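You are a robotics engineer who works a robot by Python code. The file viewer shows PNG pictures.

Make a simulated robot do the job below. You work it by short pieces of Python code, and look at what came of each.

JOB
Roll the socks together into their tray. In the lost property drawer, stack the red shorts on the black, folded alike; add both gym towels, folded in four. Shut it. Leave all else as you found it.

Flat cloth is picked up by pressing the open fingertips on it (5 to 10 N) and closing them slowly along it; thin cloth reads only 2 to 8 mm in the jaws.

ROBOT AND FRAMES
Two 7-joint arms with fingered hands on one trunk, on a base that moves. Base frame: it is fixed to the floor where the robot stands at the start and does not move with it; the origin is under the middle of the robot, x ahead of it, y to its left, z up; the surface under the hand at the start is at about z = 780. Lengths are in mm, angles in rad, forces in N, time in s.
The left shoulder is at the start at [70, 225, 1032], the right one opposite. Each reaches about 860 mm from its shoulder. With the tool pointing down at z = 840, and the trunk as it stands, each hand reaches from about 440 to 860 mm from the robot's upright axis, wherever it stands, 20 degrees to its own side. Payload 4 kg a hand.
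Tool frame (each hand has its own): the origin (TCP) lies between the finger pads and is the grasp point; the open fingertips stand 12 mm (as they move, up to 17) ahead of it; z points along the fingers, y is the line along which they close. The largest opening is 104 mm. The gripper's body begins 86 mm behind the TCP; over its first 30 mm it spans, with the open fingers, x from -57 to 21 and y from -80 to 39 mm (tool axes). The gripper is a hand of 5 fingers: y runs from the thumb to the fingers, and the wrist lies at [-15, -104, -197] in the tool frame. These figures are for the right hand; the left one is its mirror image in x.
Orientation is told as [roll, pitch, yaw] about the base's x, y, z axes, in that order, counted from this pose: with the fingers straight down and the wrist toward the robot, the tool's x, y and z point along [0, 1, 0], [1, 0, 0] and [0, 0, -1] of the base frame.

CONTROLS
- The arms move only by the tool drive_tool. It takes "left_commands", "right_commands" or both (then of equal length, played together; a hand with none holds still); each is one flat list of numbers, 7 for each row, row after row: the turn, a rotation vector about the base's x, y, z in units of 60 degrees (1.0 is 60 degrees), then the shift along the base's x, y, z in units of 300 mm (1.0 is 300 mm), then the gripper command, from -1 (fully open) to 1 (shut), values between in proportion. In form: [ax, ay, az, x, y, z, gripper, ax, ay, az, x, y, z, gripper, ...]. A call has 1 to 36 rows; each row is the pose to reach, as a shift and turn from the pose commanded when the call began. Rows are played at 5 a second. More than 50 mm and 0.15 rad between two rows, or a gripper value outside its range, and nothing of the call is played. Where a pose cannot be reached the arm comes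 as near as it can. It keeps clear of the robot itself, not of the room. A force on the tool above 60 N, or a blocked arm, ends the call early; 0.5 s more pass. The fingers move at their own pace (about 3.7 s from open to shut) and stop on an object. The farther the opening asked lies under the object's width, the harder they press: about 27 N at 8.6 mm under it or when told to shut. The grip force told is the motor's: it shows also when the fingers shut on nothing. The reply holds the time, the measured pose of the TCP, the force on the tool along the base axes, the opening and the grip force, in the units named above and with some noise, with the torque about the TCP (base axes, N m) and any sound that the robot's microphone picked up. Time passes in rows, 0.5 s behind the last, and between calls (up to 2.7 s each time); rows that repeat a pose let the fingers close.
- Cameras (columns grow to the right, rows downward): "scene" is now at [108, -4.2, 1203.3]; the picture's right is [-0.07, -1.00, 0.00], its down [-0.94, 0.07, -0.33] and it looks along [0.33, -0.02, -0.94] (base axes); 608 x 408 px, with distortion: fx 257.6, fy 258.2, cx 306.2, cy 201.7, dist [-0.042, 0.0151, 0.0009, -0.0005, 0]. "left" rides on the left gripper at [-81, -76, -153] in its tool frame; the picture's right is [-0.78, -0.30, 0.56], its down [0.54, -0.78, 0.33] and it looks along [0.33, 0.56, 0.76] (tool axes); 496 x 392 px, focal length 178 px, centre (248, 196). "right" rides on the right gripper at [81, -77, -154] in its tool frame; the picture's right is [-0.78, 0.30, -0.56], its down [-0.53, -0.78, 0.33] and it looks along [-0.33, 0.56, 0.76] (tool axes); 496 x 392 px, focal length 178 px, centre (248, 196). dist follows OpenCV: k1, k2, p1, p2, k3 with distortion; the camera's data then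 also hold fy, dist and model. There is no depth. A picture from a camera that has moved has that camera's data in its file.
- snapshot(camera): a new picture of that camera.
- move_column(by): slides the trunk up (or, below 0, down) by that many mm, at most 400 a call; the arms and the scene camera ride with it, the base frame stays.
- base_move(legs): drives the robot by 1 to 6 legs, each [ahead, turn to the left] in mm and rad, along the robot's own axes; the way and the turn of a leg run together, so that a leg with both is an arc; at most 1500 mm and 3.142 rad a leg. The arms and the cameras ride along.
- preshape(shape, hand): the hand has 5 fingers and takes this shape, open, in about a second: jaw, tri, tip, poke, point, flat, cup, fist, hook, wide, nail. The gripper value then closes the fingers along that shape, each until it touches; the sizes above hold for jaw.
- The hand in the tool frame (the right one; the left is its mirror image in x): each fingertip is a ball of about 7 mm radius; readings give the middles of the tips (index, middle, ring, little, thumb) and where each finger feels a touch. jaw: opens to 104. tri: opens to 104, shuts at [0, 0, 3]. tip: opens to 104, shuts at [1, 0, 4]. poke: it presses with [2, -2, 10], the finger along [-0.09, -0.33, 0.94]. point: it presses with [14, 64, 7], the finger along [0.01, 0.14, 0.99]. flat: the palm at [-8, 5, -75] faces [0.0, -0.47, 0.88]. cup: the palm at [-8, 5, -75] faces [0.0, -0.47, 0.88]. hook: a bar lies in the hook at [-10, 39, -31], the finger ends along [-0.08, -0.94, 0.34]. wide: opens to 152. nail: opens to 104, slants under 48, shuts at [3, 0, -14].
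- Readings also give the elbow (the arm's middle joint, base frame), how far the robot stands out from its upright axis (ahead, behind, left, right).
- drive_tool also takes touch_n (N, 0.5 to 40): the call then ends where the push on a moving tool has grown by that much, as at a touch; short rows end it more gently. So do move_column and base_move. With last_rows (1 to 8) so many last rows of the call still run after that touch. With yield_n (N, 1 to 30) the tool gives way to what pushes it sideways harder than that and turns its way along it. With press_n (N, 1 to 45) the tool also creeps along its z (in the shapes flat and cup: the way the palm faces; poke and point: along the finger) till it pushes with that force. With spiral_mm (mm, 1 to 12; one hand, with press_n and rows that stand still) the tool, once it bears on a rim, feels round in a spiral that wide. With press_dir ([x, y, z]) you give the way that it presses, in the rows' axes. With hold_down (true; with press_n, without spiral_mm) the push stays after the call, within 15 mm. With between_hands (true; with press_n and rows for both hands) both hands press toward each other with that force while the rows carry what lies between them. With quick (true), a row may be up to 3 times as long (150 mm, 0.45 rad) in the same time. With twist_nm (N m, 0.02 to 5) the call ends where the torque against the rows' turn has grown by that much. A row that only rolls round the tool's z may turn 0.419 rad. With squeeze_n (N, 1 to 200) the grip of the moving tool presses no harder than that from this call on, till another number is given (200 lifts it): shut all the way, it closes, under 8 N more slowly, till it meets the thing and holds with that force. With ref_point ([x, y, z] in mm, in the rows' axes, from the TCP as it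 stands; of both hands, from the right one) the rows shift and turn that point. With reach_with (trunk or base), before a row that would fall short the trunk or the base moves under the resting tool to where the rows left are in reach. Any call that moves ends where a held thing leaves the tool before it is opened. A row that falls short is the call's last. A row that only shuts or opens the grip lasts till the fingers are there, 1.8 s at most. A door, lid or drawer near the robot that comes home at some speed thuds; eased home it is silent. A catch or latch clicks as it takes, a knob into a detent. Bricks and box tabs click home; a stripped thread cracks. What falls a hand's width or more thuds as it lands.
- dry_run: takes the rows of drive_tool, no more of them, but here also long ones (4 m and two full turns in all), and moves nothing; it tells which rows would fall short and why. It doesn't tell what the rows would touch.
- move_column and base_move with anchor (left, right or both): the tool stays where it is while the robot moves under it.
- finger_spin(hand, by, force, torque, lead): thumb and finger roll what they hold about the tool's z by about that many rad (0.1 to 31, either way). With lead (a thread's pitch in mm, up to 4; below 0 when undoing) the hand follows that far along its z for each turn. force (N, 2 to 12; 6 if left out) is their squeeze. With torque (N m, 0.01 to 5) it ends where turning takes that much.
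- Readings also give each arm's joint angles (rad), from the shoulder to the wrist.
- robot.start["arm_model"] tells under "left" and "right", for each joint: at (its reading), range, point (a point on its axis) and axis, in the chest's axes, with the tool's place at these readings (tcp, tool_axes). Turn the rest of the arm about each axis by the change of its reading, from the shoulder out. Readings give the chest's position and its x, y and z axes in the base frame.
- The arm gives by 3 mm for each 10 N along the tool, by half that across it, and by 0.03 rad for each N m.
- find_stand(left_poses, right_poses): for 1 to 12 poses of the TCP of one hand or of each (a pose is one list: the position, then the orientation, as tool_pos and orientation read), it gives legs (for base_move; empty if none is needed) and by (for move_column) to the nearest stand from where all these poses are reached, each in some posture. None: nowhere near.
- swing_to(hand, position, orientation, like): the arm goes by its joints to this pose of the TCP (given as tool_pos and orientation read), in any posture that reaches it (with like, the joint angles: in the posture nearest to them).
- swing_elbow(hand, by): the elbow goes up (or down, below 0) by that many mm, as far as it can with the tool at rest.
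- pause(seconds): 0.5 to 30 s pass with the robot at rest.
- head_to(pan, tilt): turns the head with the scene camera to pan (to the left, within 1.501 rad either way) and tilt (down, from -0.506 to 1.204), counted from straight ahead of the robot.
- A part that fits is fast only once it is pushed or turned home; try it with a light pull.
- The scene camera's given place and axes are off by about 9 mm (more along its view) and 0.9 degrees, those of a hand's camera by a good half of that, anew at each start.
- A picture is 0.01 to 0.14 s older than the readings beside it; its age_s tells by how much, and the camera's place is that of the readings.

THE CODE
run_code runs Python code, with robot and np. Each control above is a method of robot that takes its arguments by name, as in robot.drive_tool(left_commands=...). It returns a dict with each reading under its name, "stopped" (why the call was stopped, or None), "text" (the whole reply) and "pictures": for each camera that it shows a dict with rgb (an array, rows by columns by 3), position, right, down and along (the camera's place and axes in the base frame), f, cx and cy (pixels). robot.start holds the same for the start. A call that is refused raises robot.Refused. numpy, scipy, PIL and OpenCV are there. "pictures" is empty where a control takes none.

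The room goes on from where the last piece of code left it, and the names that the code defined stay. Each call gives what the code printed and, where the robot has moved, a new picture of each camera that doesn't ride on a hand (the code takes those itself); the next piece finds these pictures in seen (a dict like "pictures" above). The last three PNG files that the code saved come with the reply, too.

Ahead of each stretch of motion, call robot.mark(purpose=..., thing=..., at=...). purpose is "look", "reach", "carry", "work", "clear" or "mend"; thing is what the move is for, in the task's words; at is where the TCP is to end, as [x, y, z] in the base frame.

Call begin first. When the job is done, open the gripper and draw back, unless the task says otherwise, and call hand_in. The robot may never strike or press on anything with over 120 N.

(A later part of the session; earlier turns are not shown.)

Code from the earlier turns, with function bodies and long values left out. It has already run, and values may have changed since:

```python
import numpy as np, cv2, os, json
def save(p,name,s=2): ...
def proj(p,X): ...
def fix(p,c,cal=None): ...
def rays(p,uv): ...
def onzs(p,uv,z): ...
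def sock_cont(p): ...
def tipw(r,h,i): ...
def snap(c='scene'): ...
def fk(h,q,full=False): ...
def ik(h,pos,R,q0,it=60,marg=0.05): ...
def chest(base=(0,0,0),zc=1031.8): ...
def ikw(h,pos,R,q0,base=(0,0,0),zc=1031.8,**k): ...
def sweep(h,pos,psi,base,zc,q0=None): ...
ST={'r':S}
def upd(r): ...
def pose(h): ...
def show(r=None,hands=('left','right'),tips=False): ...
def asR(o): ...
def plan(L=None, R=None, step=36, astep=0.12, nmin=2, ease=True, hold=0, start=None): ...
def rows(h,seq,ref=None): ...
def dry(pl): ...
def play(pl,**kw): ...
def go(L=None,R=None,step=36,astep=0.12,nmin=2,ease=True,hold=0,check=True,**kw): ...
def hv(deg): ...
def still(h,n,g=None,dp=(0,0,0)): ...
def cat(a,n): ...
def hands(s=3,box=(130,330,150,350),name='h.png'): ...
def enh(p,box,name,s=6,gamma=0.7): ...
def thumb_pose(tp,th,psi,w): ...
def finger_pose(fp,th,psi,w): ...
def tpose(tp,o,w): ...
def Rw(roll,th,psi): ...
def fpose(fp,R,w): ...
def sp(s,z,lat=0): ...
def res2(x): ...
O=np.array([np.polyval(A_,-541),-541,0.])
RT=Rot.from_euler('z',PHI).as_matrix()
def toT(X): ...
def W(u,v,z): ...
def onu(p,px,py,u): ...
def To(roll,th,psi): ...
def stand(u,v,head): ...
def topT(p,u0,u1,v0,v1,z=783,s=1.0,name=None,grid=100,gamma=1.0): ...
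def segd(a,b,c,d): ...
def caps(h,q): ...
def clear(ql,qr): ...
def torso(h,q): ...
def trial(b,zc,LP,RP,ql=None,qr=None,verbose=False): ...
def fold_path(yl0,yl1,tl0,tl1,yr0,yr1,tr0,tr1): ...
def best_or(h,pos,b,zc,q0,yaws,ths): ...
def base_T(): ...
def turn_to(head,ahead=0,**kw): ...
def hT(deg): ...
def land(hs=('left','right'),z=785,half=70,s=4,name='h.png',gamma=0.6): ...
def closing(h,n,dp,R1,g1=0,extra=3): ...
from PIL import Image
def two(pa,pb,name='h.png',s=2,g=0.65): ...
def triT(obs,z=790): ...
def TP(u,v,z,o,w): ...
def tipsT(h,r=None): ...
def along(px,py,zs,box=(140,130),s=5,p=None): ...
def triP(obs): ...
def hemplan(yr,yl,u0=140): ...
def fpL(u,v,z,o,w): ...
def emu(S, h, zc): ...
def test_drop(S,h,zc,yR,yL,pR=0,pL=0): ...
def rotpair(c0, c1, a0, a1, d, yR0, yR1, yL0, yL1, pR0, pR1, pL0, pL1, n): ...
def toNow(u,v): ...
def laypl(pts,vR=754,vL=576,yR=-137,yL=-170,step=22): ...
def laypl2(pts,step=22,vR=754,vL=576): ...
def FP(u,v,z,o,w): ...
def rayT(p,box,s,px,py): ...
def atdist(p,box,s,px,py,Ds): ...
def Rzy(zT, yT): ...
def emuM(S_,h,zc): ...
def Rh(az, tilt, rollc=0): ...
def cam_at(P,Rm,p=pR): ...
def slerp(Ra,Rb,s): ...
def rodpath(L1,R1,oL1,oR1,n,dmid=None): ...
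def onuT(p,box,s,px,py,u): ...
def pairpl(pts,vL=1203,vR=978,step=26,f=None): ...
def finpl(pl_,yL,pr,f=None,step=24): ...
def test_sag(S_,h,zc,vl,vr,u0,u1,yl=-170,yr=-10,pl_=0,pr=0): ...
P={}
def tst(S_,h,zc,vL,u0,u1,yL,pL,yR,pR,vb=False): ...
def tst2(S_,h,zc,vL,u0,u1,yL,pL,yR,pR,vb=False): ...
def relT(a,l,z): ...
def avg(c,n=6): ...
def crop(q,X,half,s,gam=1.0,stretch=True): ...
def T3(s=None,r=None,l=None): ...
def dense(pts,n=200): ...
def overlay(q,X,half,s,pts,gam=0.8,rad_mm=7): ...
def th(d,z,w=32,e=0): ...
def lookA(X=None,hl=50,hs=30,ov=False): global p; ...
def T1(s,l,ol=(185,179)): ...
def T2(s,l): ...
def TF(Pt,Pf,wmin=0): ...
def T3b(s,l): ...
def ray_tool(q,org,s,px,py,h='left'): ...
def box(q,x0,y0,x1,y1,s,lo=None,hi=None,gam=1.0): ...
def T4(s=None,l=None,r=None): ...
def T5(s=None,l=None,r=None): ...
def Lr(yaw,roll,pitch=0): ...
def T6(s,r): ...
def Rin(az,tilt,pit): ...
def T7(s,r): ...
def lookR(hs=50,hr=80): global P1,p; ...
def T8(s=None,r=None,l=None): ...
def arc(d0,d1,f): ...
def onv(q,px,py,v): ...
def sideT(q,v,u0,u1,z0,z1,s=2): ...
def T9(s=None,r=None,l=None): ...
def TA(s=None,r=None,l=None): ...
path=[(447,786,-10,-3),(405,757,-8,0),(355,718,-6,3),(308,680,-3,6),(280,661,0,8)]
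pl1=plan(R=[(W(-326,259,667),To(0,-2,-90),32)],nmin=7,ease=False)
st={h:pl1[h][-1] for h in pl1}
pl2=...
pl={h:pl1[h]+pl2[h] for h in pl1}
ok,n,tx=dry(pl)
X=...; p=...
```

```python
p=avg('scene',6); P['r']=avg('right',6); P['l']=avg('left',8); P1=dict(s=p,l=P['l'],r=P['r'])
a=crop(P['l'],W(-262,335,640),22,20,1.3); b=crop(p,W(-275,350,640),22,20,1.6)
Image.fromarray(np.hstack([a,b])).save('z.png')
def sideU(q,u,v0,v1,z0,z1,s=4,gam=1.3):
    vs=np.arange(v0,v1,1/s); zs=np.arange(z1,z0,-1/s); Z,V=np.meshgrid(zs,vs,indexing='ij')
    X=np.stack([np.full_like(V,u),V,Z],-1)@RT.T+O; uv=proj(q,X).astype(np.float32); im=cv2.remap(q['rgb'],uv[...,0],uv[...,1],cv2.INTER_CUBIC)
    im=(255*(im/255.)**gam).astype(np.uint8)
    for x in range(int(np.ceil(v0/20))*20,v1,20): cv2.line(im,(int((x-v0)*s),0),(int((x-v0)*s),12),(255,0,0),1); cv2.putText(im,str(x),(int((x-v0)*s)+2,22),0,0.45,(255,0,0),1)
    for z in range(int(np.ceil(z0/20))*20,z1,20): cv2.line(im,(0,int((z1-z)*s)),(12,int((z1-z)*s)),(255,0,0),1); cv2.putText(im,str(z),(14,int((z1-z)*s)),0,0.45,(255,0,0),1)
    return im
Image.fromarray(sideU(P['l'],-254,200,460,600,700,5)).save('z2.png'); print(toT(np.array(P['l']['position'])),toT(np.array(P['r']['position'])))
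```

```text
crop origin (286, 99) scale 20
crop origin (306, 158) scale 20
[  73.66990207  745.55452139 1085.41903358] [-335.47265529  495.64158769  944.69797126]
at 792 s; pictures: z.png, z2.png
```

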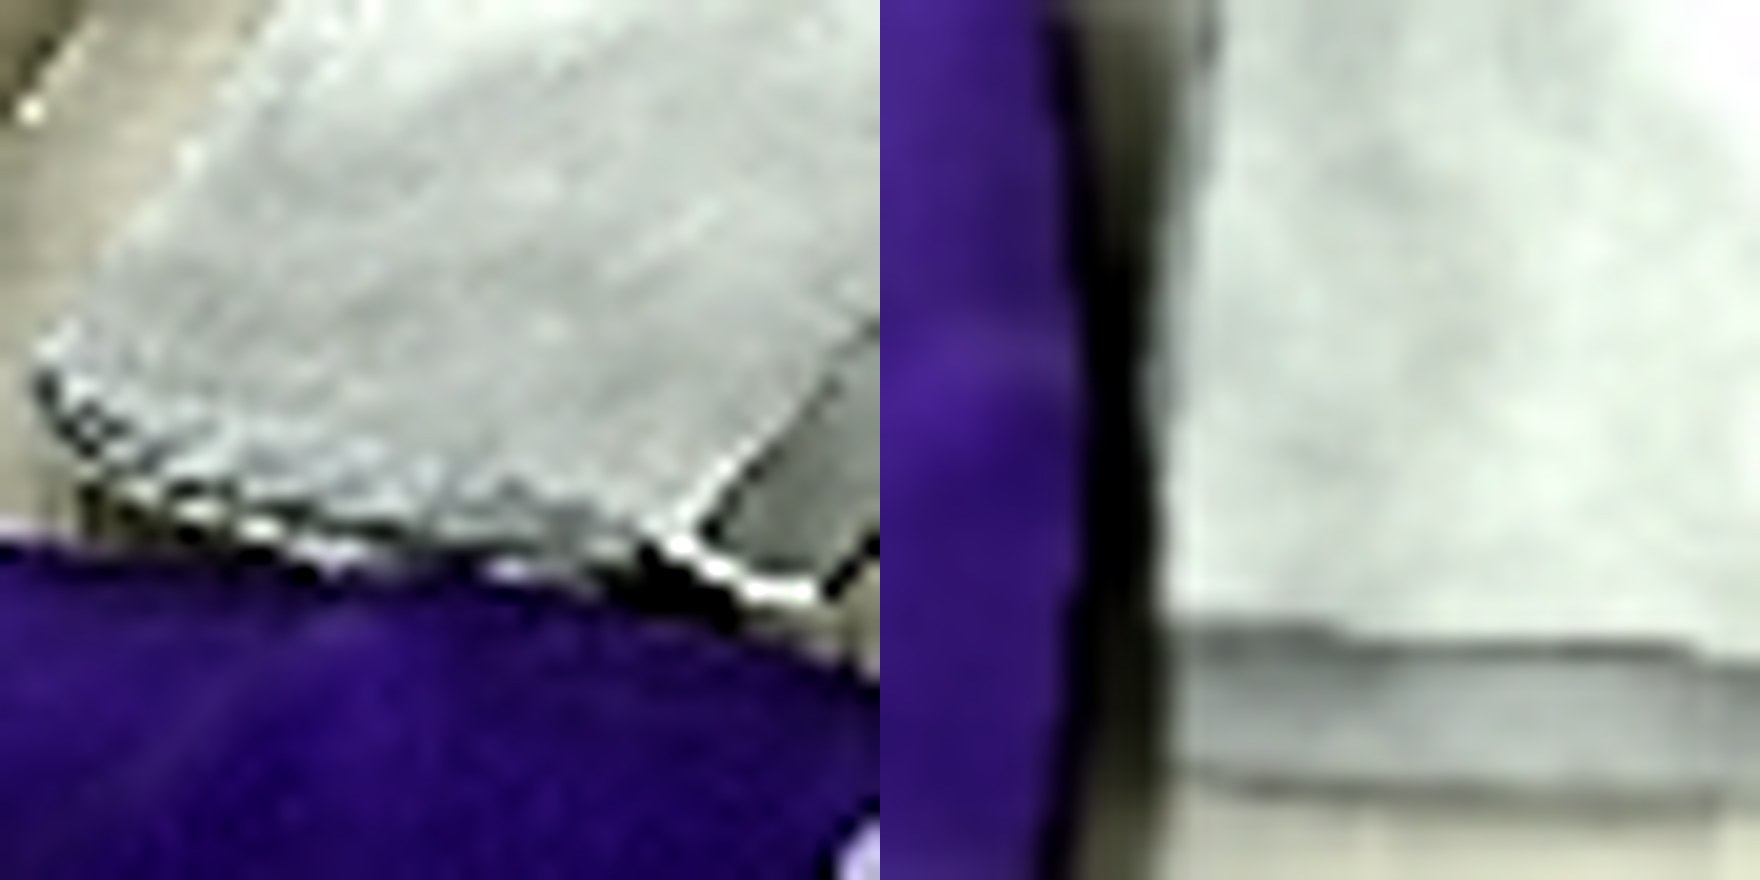

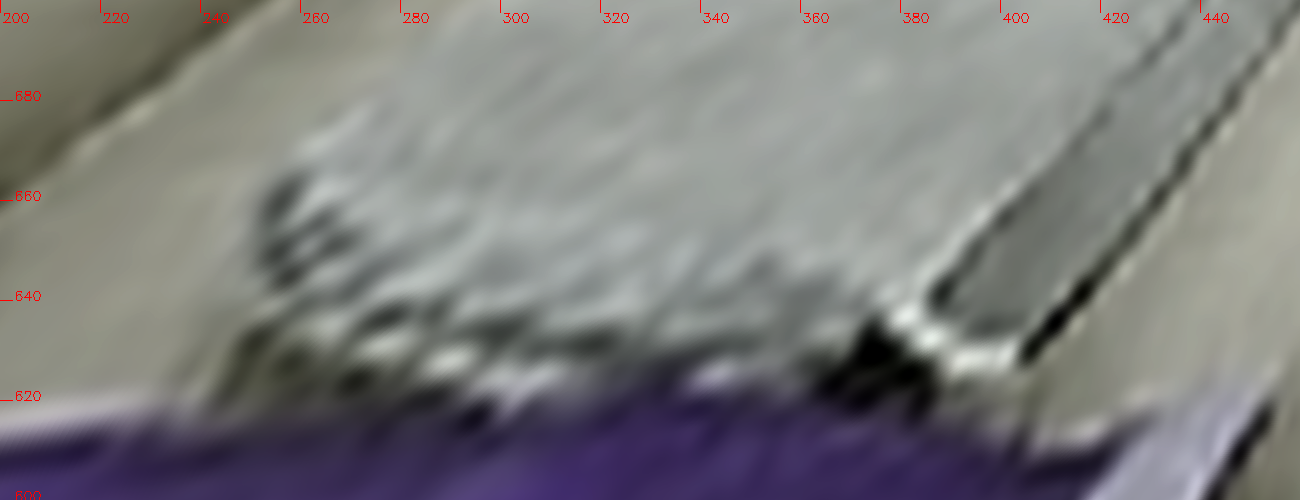

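```python
print(toT(np.array(ST['r']['right_elbow'])),toT(np.array(ST['r']['left_elbow'])))
for yaw0,yaw1,pit in ((-35,-20,-62),(-45,-25,-62),(-45,-30,-55),(-55,-30,-55),(-25,-10,-65)):
    wps=[(W(-455,440,815),To(0,-40,-62),25),(W(-505,510,770),To(0,pit+8,yaw0-5),5),(W(-490,540,718),To(0,pit,yaw0),0)]
    push=[(W(-250,540,718),To(0,pit,(yaw0+yaw1)/2),0),(W(0,540,718),To(0,pit,yaw1),0)]
    ok,n,tx=dry(plan(R=wps+push,step=36)); print((yaw0,yaw1,pit),ok,n,tx if not ok else '')
Image.fromarray(topT(p,-560,40,100,900,748,1.2,None,50,1.2)).save('top.png')
```

```text
[-652.82110806  724.9669687   885.        ] [ 328.30785307  973.78007455 1023.        ]
(-35, -20, -62) True 25 
(-45, -25, -62) True 24 
(-45, -30, -55) True 24 
(-55, -30, -55) True 24 
(-25, -10, -65) True 26
at 792 s; pictures: scene, top.png
```

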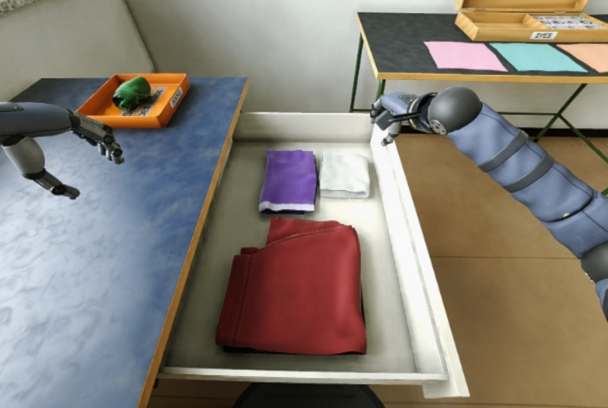

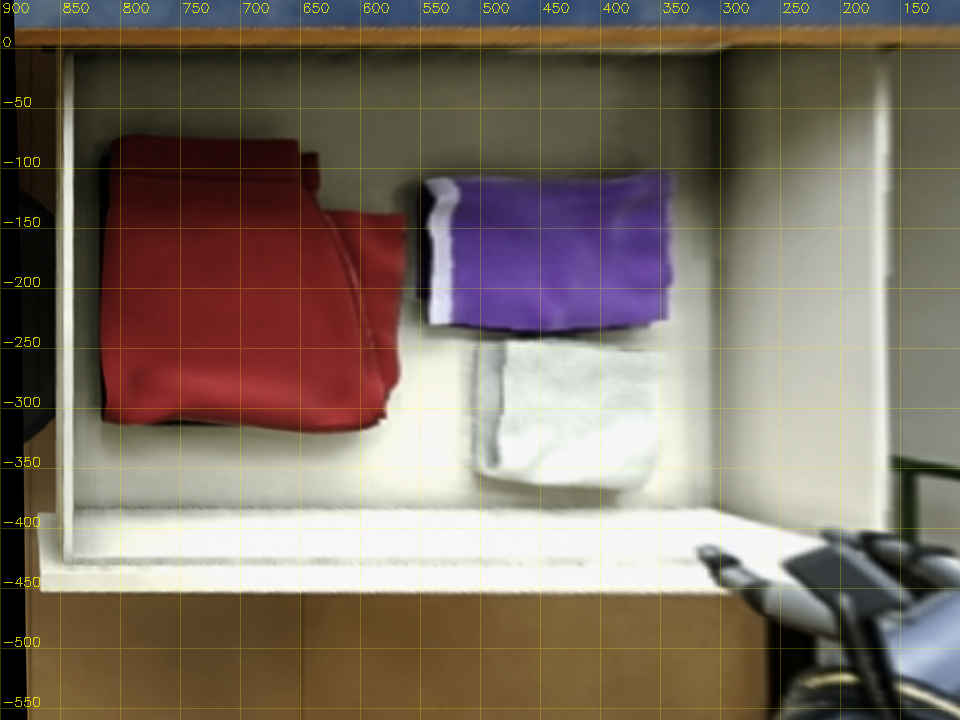

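```python
robot.mark(purpose='reach',thing='lost property drawer',at=[float(x) for x in W(-478,540,718)])
yaw0,yaw1,pit=-30,-15,-64
wps=[(W(-455,440,818),To(0,-40,-60),25),(W(-505,510,772),To(0,pit+8,yaw0-5),5),(W(-492,540,722),To(0,pit,yaw0),0),(W(-478,540,718),To(0,pit,yaw0),0)]
pl=plan(R=wps,step=28); ok,n,tx=dry(pl); print(ok,n,tx if not ok else '')
if ok:
    r=play(pl,squeeze_n=12); show(r,('right',)); print(tipsT('right'),toT(np.array(r['right_elbow'])))
    p=avg('scene',1); P['r']=avg('right',2); save(P['r']['rgb'],'h.png',2.2)
```

```text
True 13 
t 795.3 stopped: None | base [-87.6, 379.7, -1.276] chest z 1014.3
  right [-184.4, -159.6, 717.3] [  0.  -64.  -13.4] F [-0.9, -0.4, 1.5] w 0.0 gf 2.6 elb [-542.0, 77.0, 905.0]
  * right joints allow a turn about the tool's z of [1.745, -4.014]
[[-469.7, 543.1, 718.5], [-479.6, 529.7, 717.5], [-490.3, 515.3, 720.7], [-506.1, 506.9, 728.0], [-478.0, 540.9, 712.9]] [-752.64238752  869.55158811  905.        ]
at 795 s; pictures: scene, h.png
```

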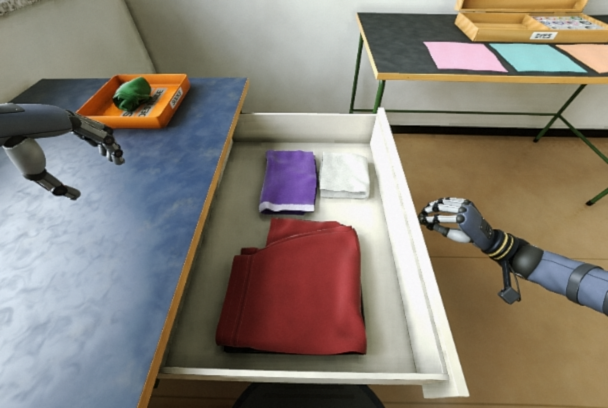

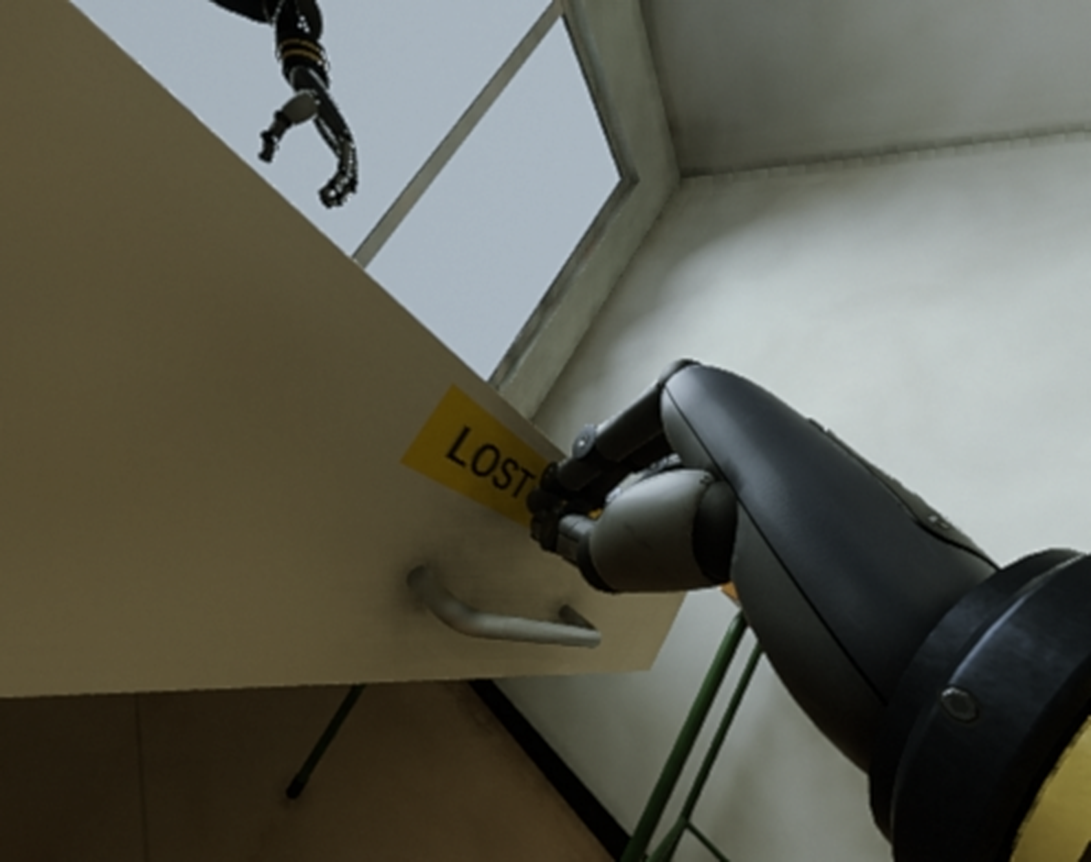

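```python
robot.mark(purpose='work',thing='lost property drawer',at=[float(x) for x in W(-10,540,716)])
pl1=plan(R=[(W(-452,540,717),To(0,-65,-27),0)],step=7,ease=False)
st={h:pl1[h][-1] for h in pl1}
pl2=plan(R=[(W(-250,540,716),To(0,-67,-18),0),(W(-45,540,715),To(0,-70,-10),0)],step=20,start=st)
pl={'right':pl1['right']+pl2['right']}; ok,n,tx=dry(pl); print(ok,n,tx if not ok else '')
if ok:
    r=play(pl); show(r,('right',)); print(tipsT('right'),toT(np.array(r['right_elbow'])))
    print([l for l in r['text'].split('\n') if 'sound' in l or 'hear' in l])
    P['r']=avg('right',2); save(P['r']['rgb'],'h.png',2.2)
```

```text
True 26 
t 800.9 stopped: None | base [-87.6, 379.7, -1.276] chest z 1013.9
  right [226.1, -40.6, 716.8] [  0.9 -69.9   5.5] F [-10.0, -5.9, 4.7] w 0.0 gf 2.6 elb [-273.0, 2.0, 789.0]
  * right_touch [[9.0, -2.3, 8.1], None, None, None, None]
  * right joints allow a turn about the tool's z of [1.047, -3.142]
[[-48.4, 543.5, 715.4], [-47.8, 525.2, 717.0], [-54.0, 509.2, 720.2], [-66.7, 496.0, 726.4], [-52.6, 535.6, 707.8]] [-516.3246872   720.75661334  789.        ]
[]
at 801 s; pictures: scene, h.png
```

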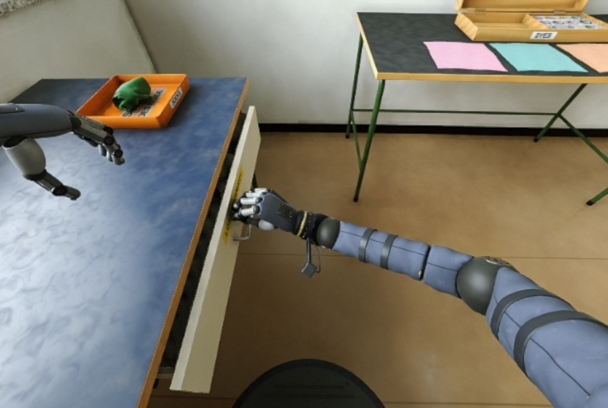

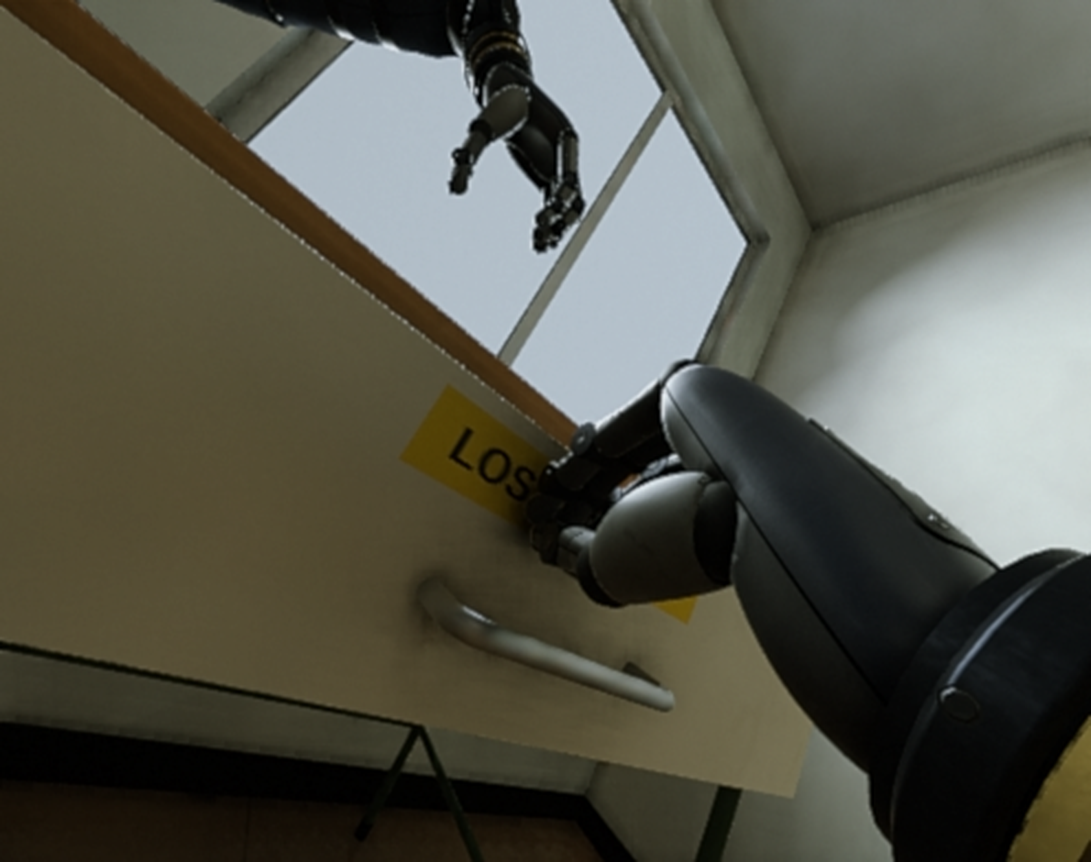

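```python
a=toT(pose('right')[0]); print(a)
pl=plan(R=[(W(a[0]+58,a[1],a[2]),None,0)],step=3.5,ease=False); ok,n,tx=dry(pl); print(ok,n,tx if not ok else '')
if ok:
    r=play(pl,touch_n=13); show(r,('right',)); print(toT(pose('right')[0]),tipsT('right'))
    print([l for l in r['text'].split('\n') if 'sound' in l or 'hear' in l or 'click' in l])
    P['r']=avg('right',2); save(P['r']['rgb'],'h.png',2.2)
```

```text
[-50.2510331  537.20575131 716.8       ]
True 17 
t 804.6 stopped: stopped in row 16 (right hand): the force on the tool changed by as much as was asked; the commanded pose now lies on the row's line, as far along as the tool got | base [-87.6, 379.7, -1.276] chest z 1013.8
  right [267.9, -28.1, 717.8] [  1.  -69.8   5.7] F [-5.7, -0.1, 1.8] w 2.3 gf 2.7 elb [-234.0, 8.0, 786.0]
  * right_touch [[8.9, -2.5, 8.6], None, None, None, None]
  * right joints allow a turn about the tool's z of [1.047, -3.142]
  * heard thud
  * stopped in row 16 (right hand) the force on the tool changed by as much as was asked; the commanded pose now lies on the row's line, as far along as the tool got
[ -6.62203571 537.22997478 717.8       ] [[-5.1, 544.2, 716.9], [-5.3, 525.9, 717.8], [-10.2, 509.2, 721.2], [-22.9, 496.0, 727.4], [-8.9, 534.3, 709.3]]
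['heard: thud']
at 805 s; pictures: scene, h.png
```

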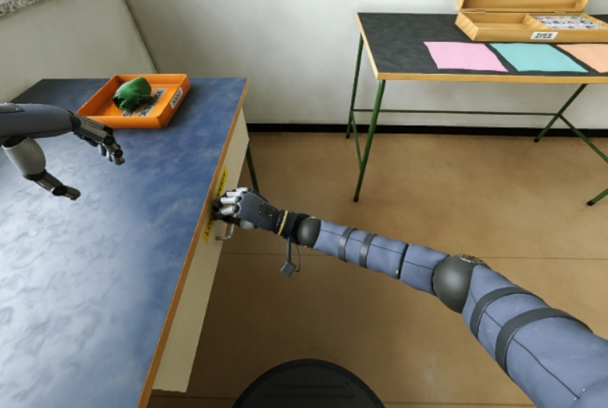

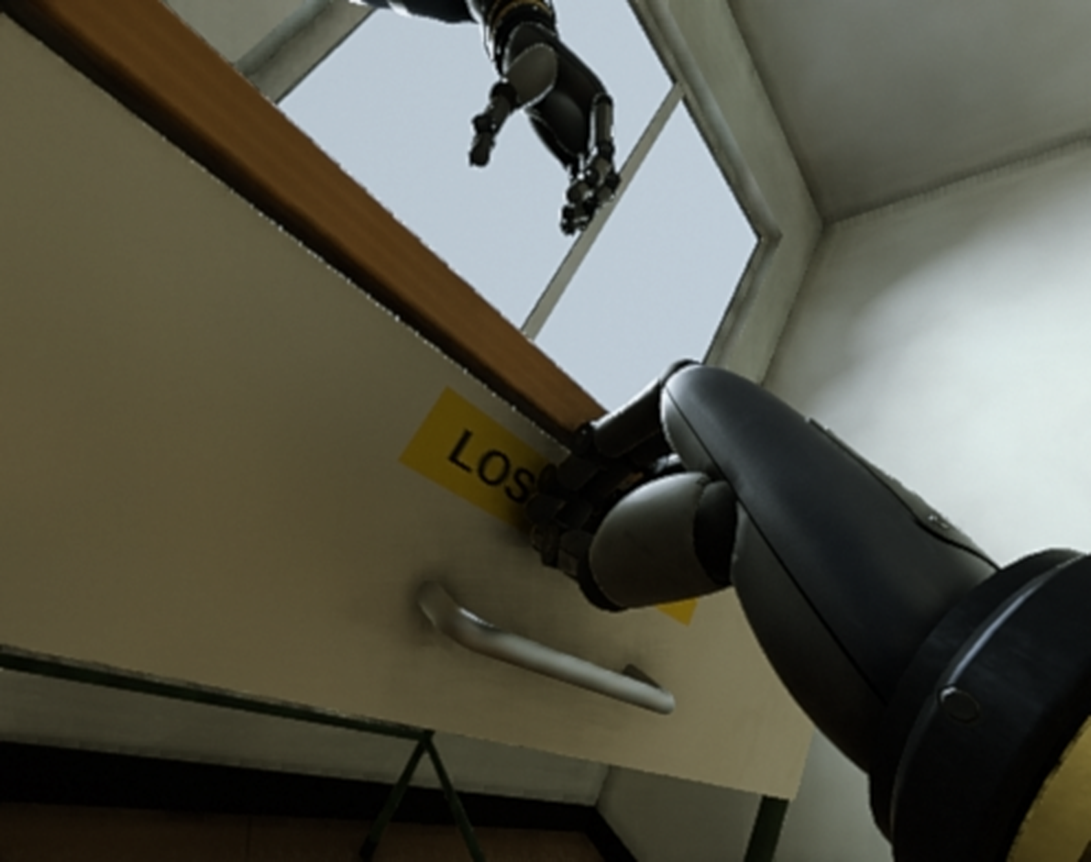

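```python
robot.mark(purpose='clear',thing='lost property drawer',at=[float(x) for x in W(-230,540,790)])
r=go(R=[(W(-70,538,720),To(0,-68,-12),8),(W(-230,540,790),To(0,-50,-25),70)],step=26,hold=1); show(r)
print([l for l in r['text'].split('\n') if 'hear' in l])
p=avg('scene',4); P['r']=avg('right',4); P['l']=avg('left',4)
save(p['rgb'],'raw.png',2)
save(np.hstack([(255*(P['r']['rgb']/255.)**0.6).astype(np.uint8),P['l']['rgb']]),'h.png',1.7)
Image.fromarray(np.hstack([cv2.resize(topT(p,-150,150,80,920,748,1.0,None,50,0.8),(1260,450)),cv2.resize(box(p,70,60,200,140,5),(731,450))])).save('top.png')
```

```text
t 807.5 stopped: None | base [-87.6, 379.7, -1.276] chest z 1013.8
  left [350.8, 78.7, 930.0] [-1.00e-01 -6.10e+00 -1.02e+02] F [-0.9, -0.7, 1.8] w 58.9 gf 0.1 elb [464.0, 486.0, 1025.0]
  right [56.3, -88.2, 789.8] [  0.2 -50.1  -8.8] F [0.6, 1.3, 0.2] w 70.8 gf 0.0 elb [-461.0, 5.0, 877.0]
  * right joints allow a turn about the tool's z of [1.745, -4.538]
[]
at 808 s; pictures: scene, raw.png, h.png, top.png
```

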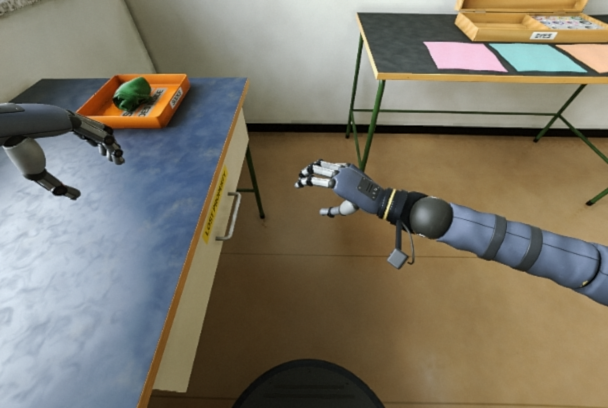

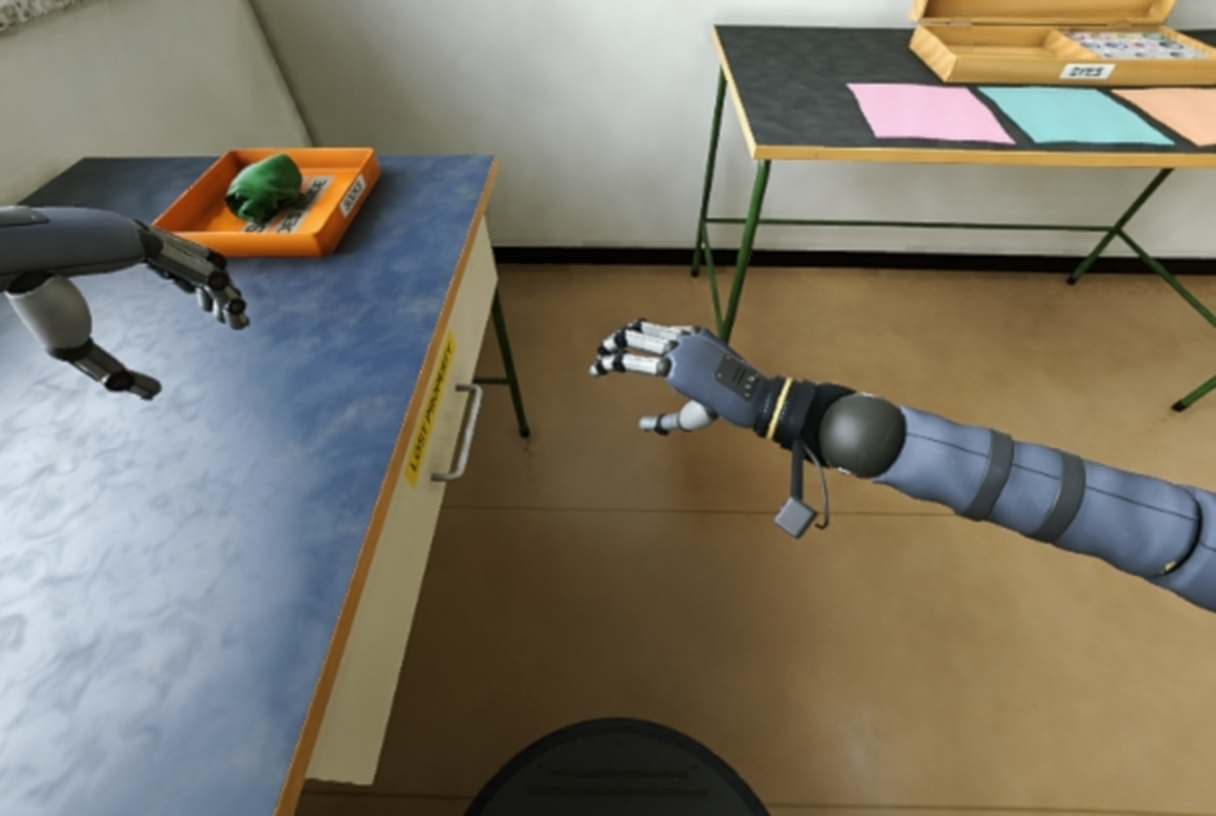

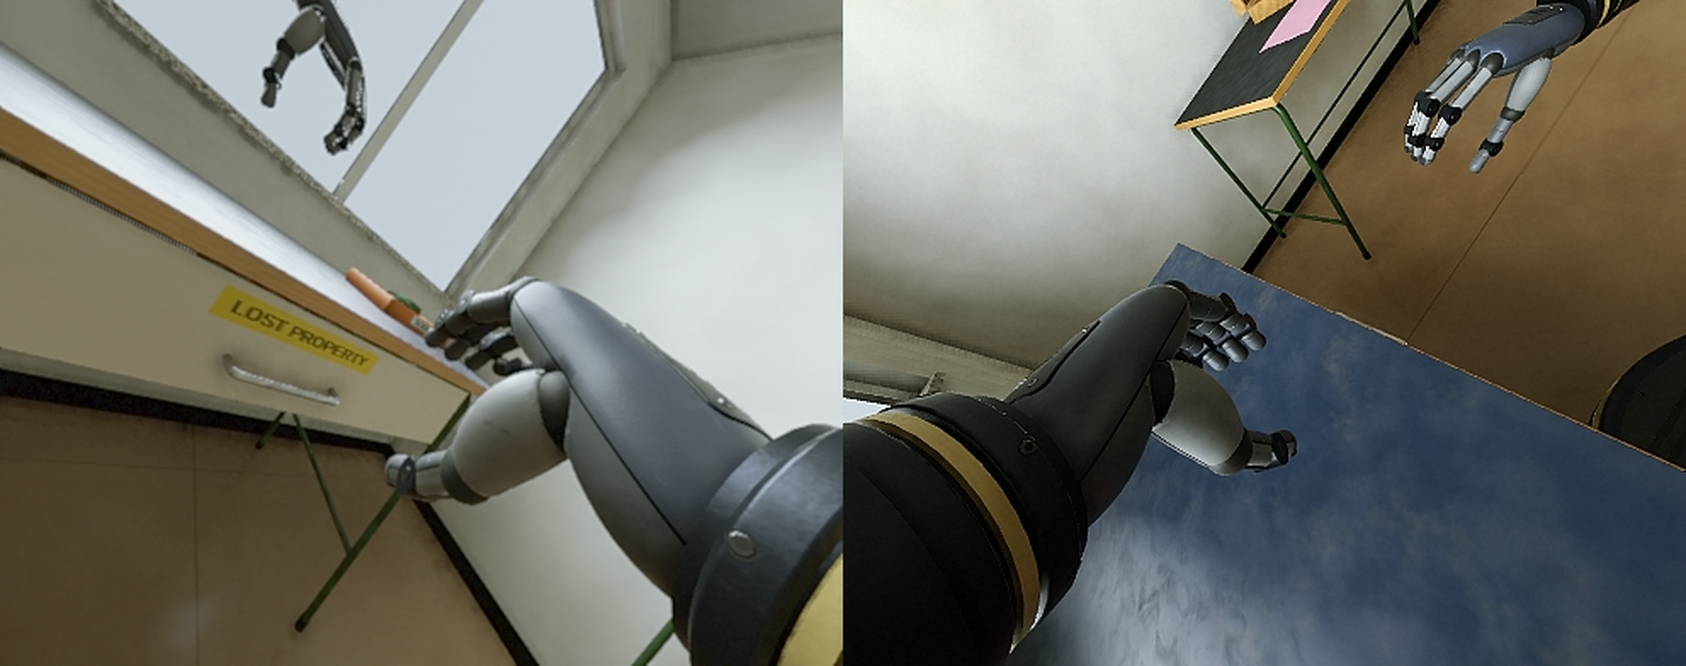

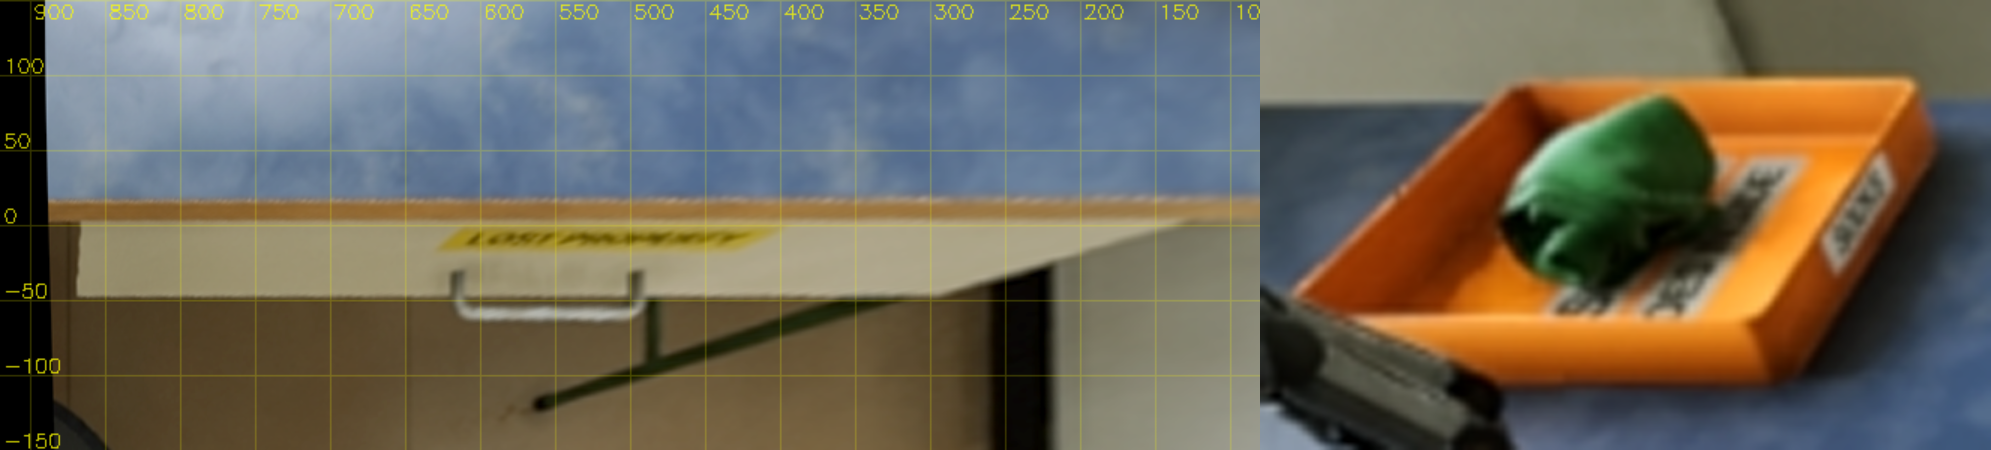

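Request:
hand_in()

```text
Handed in.
```

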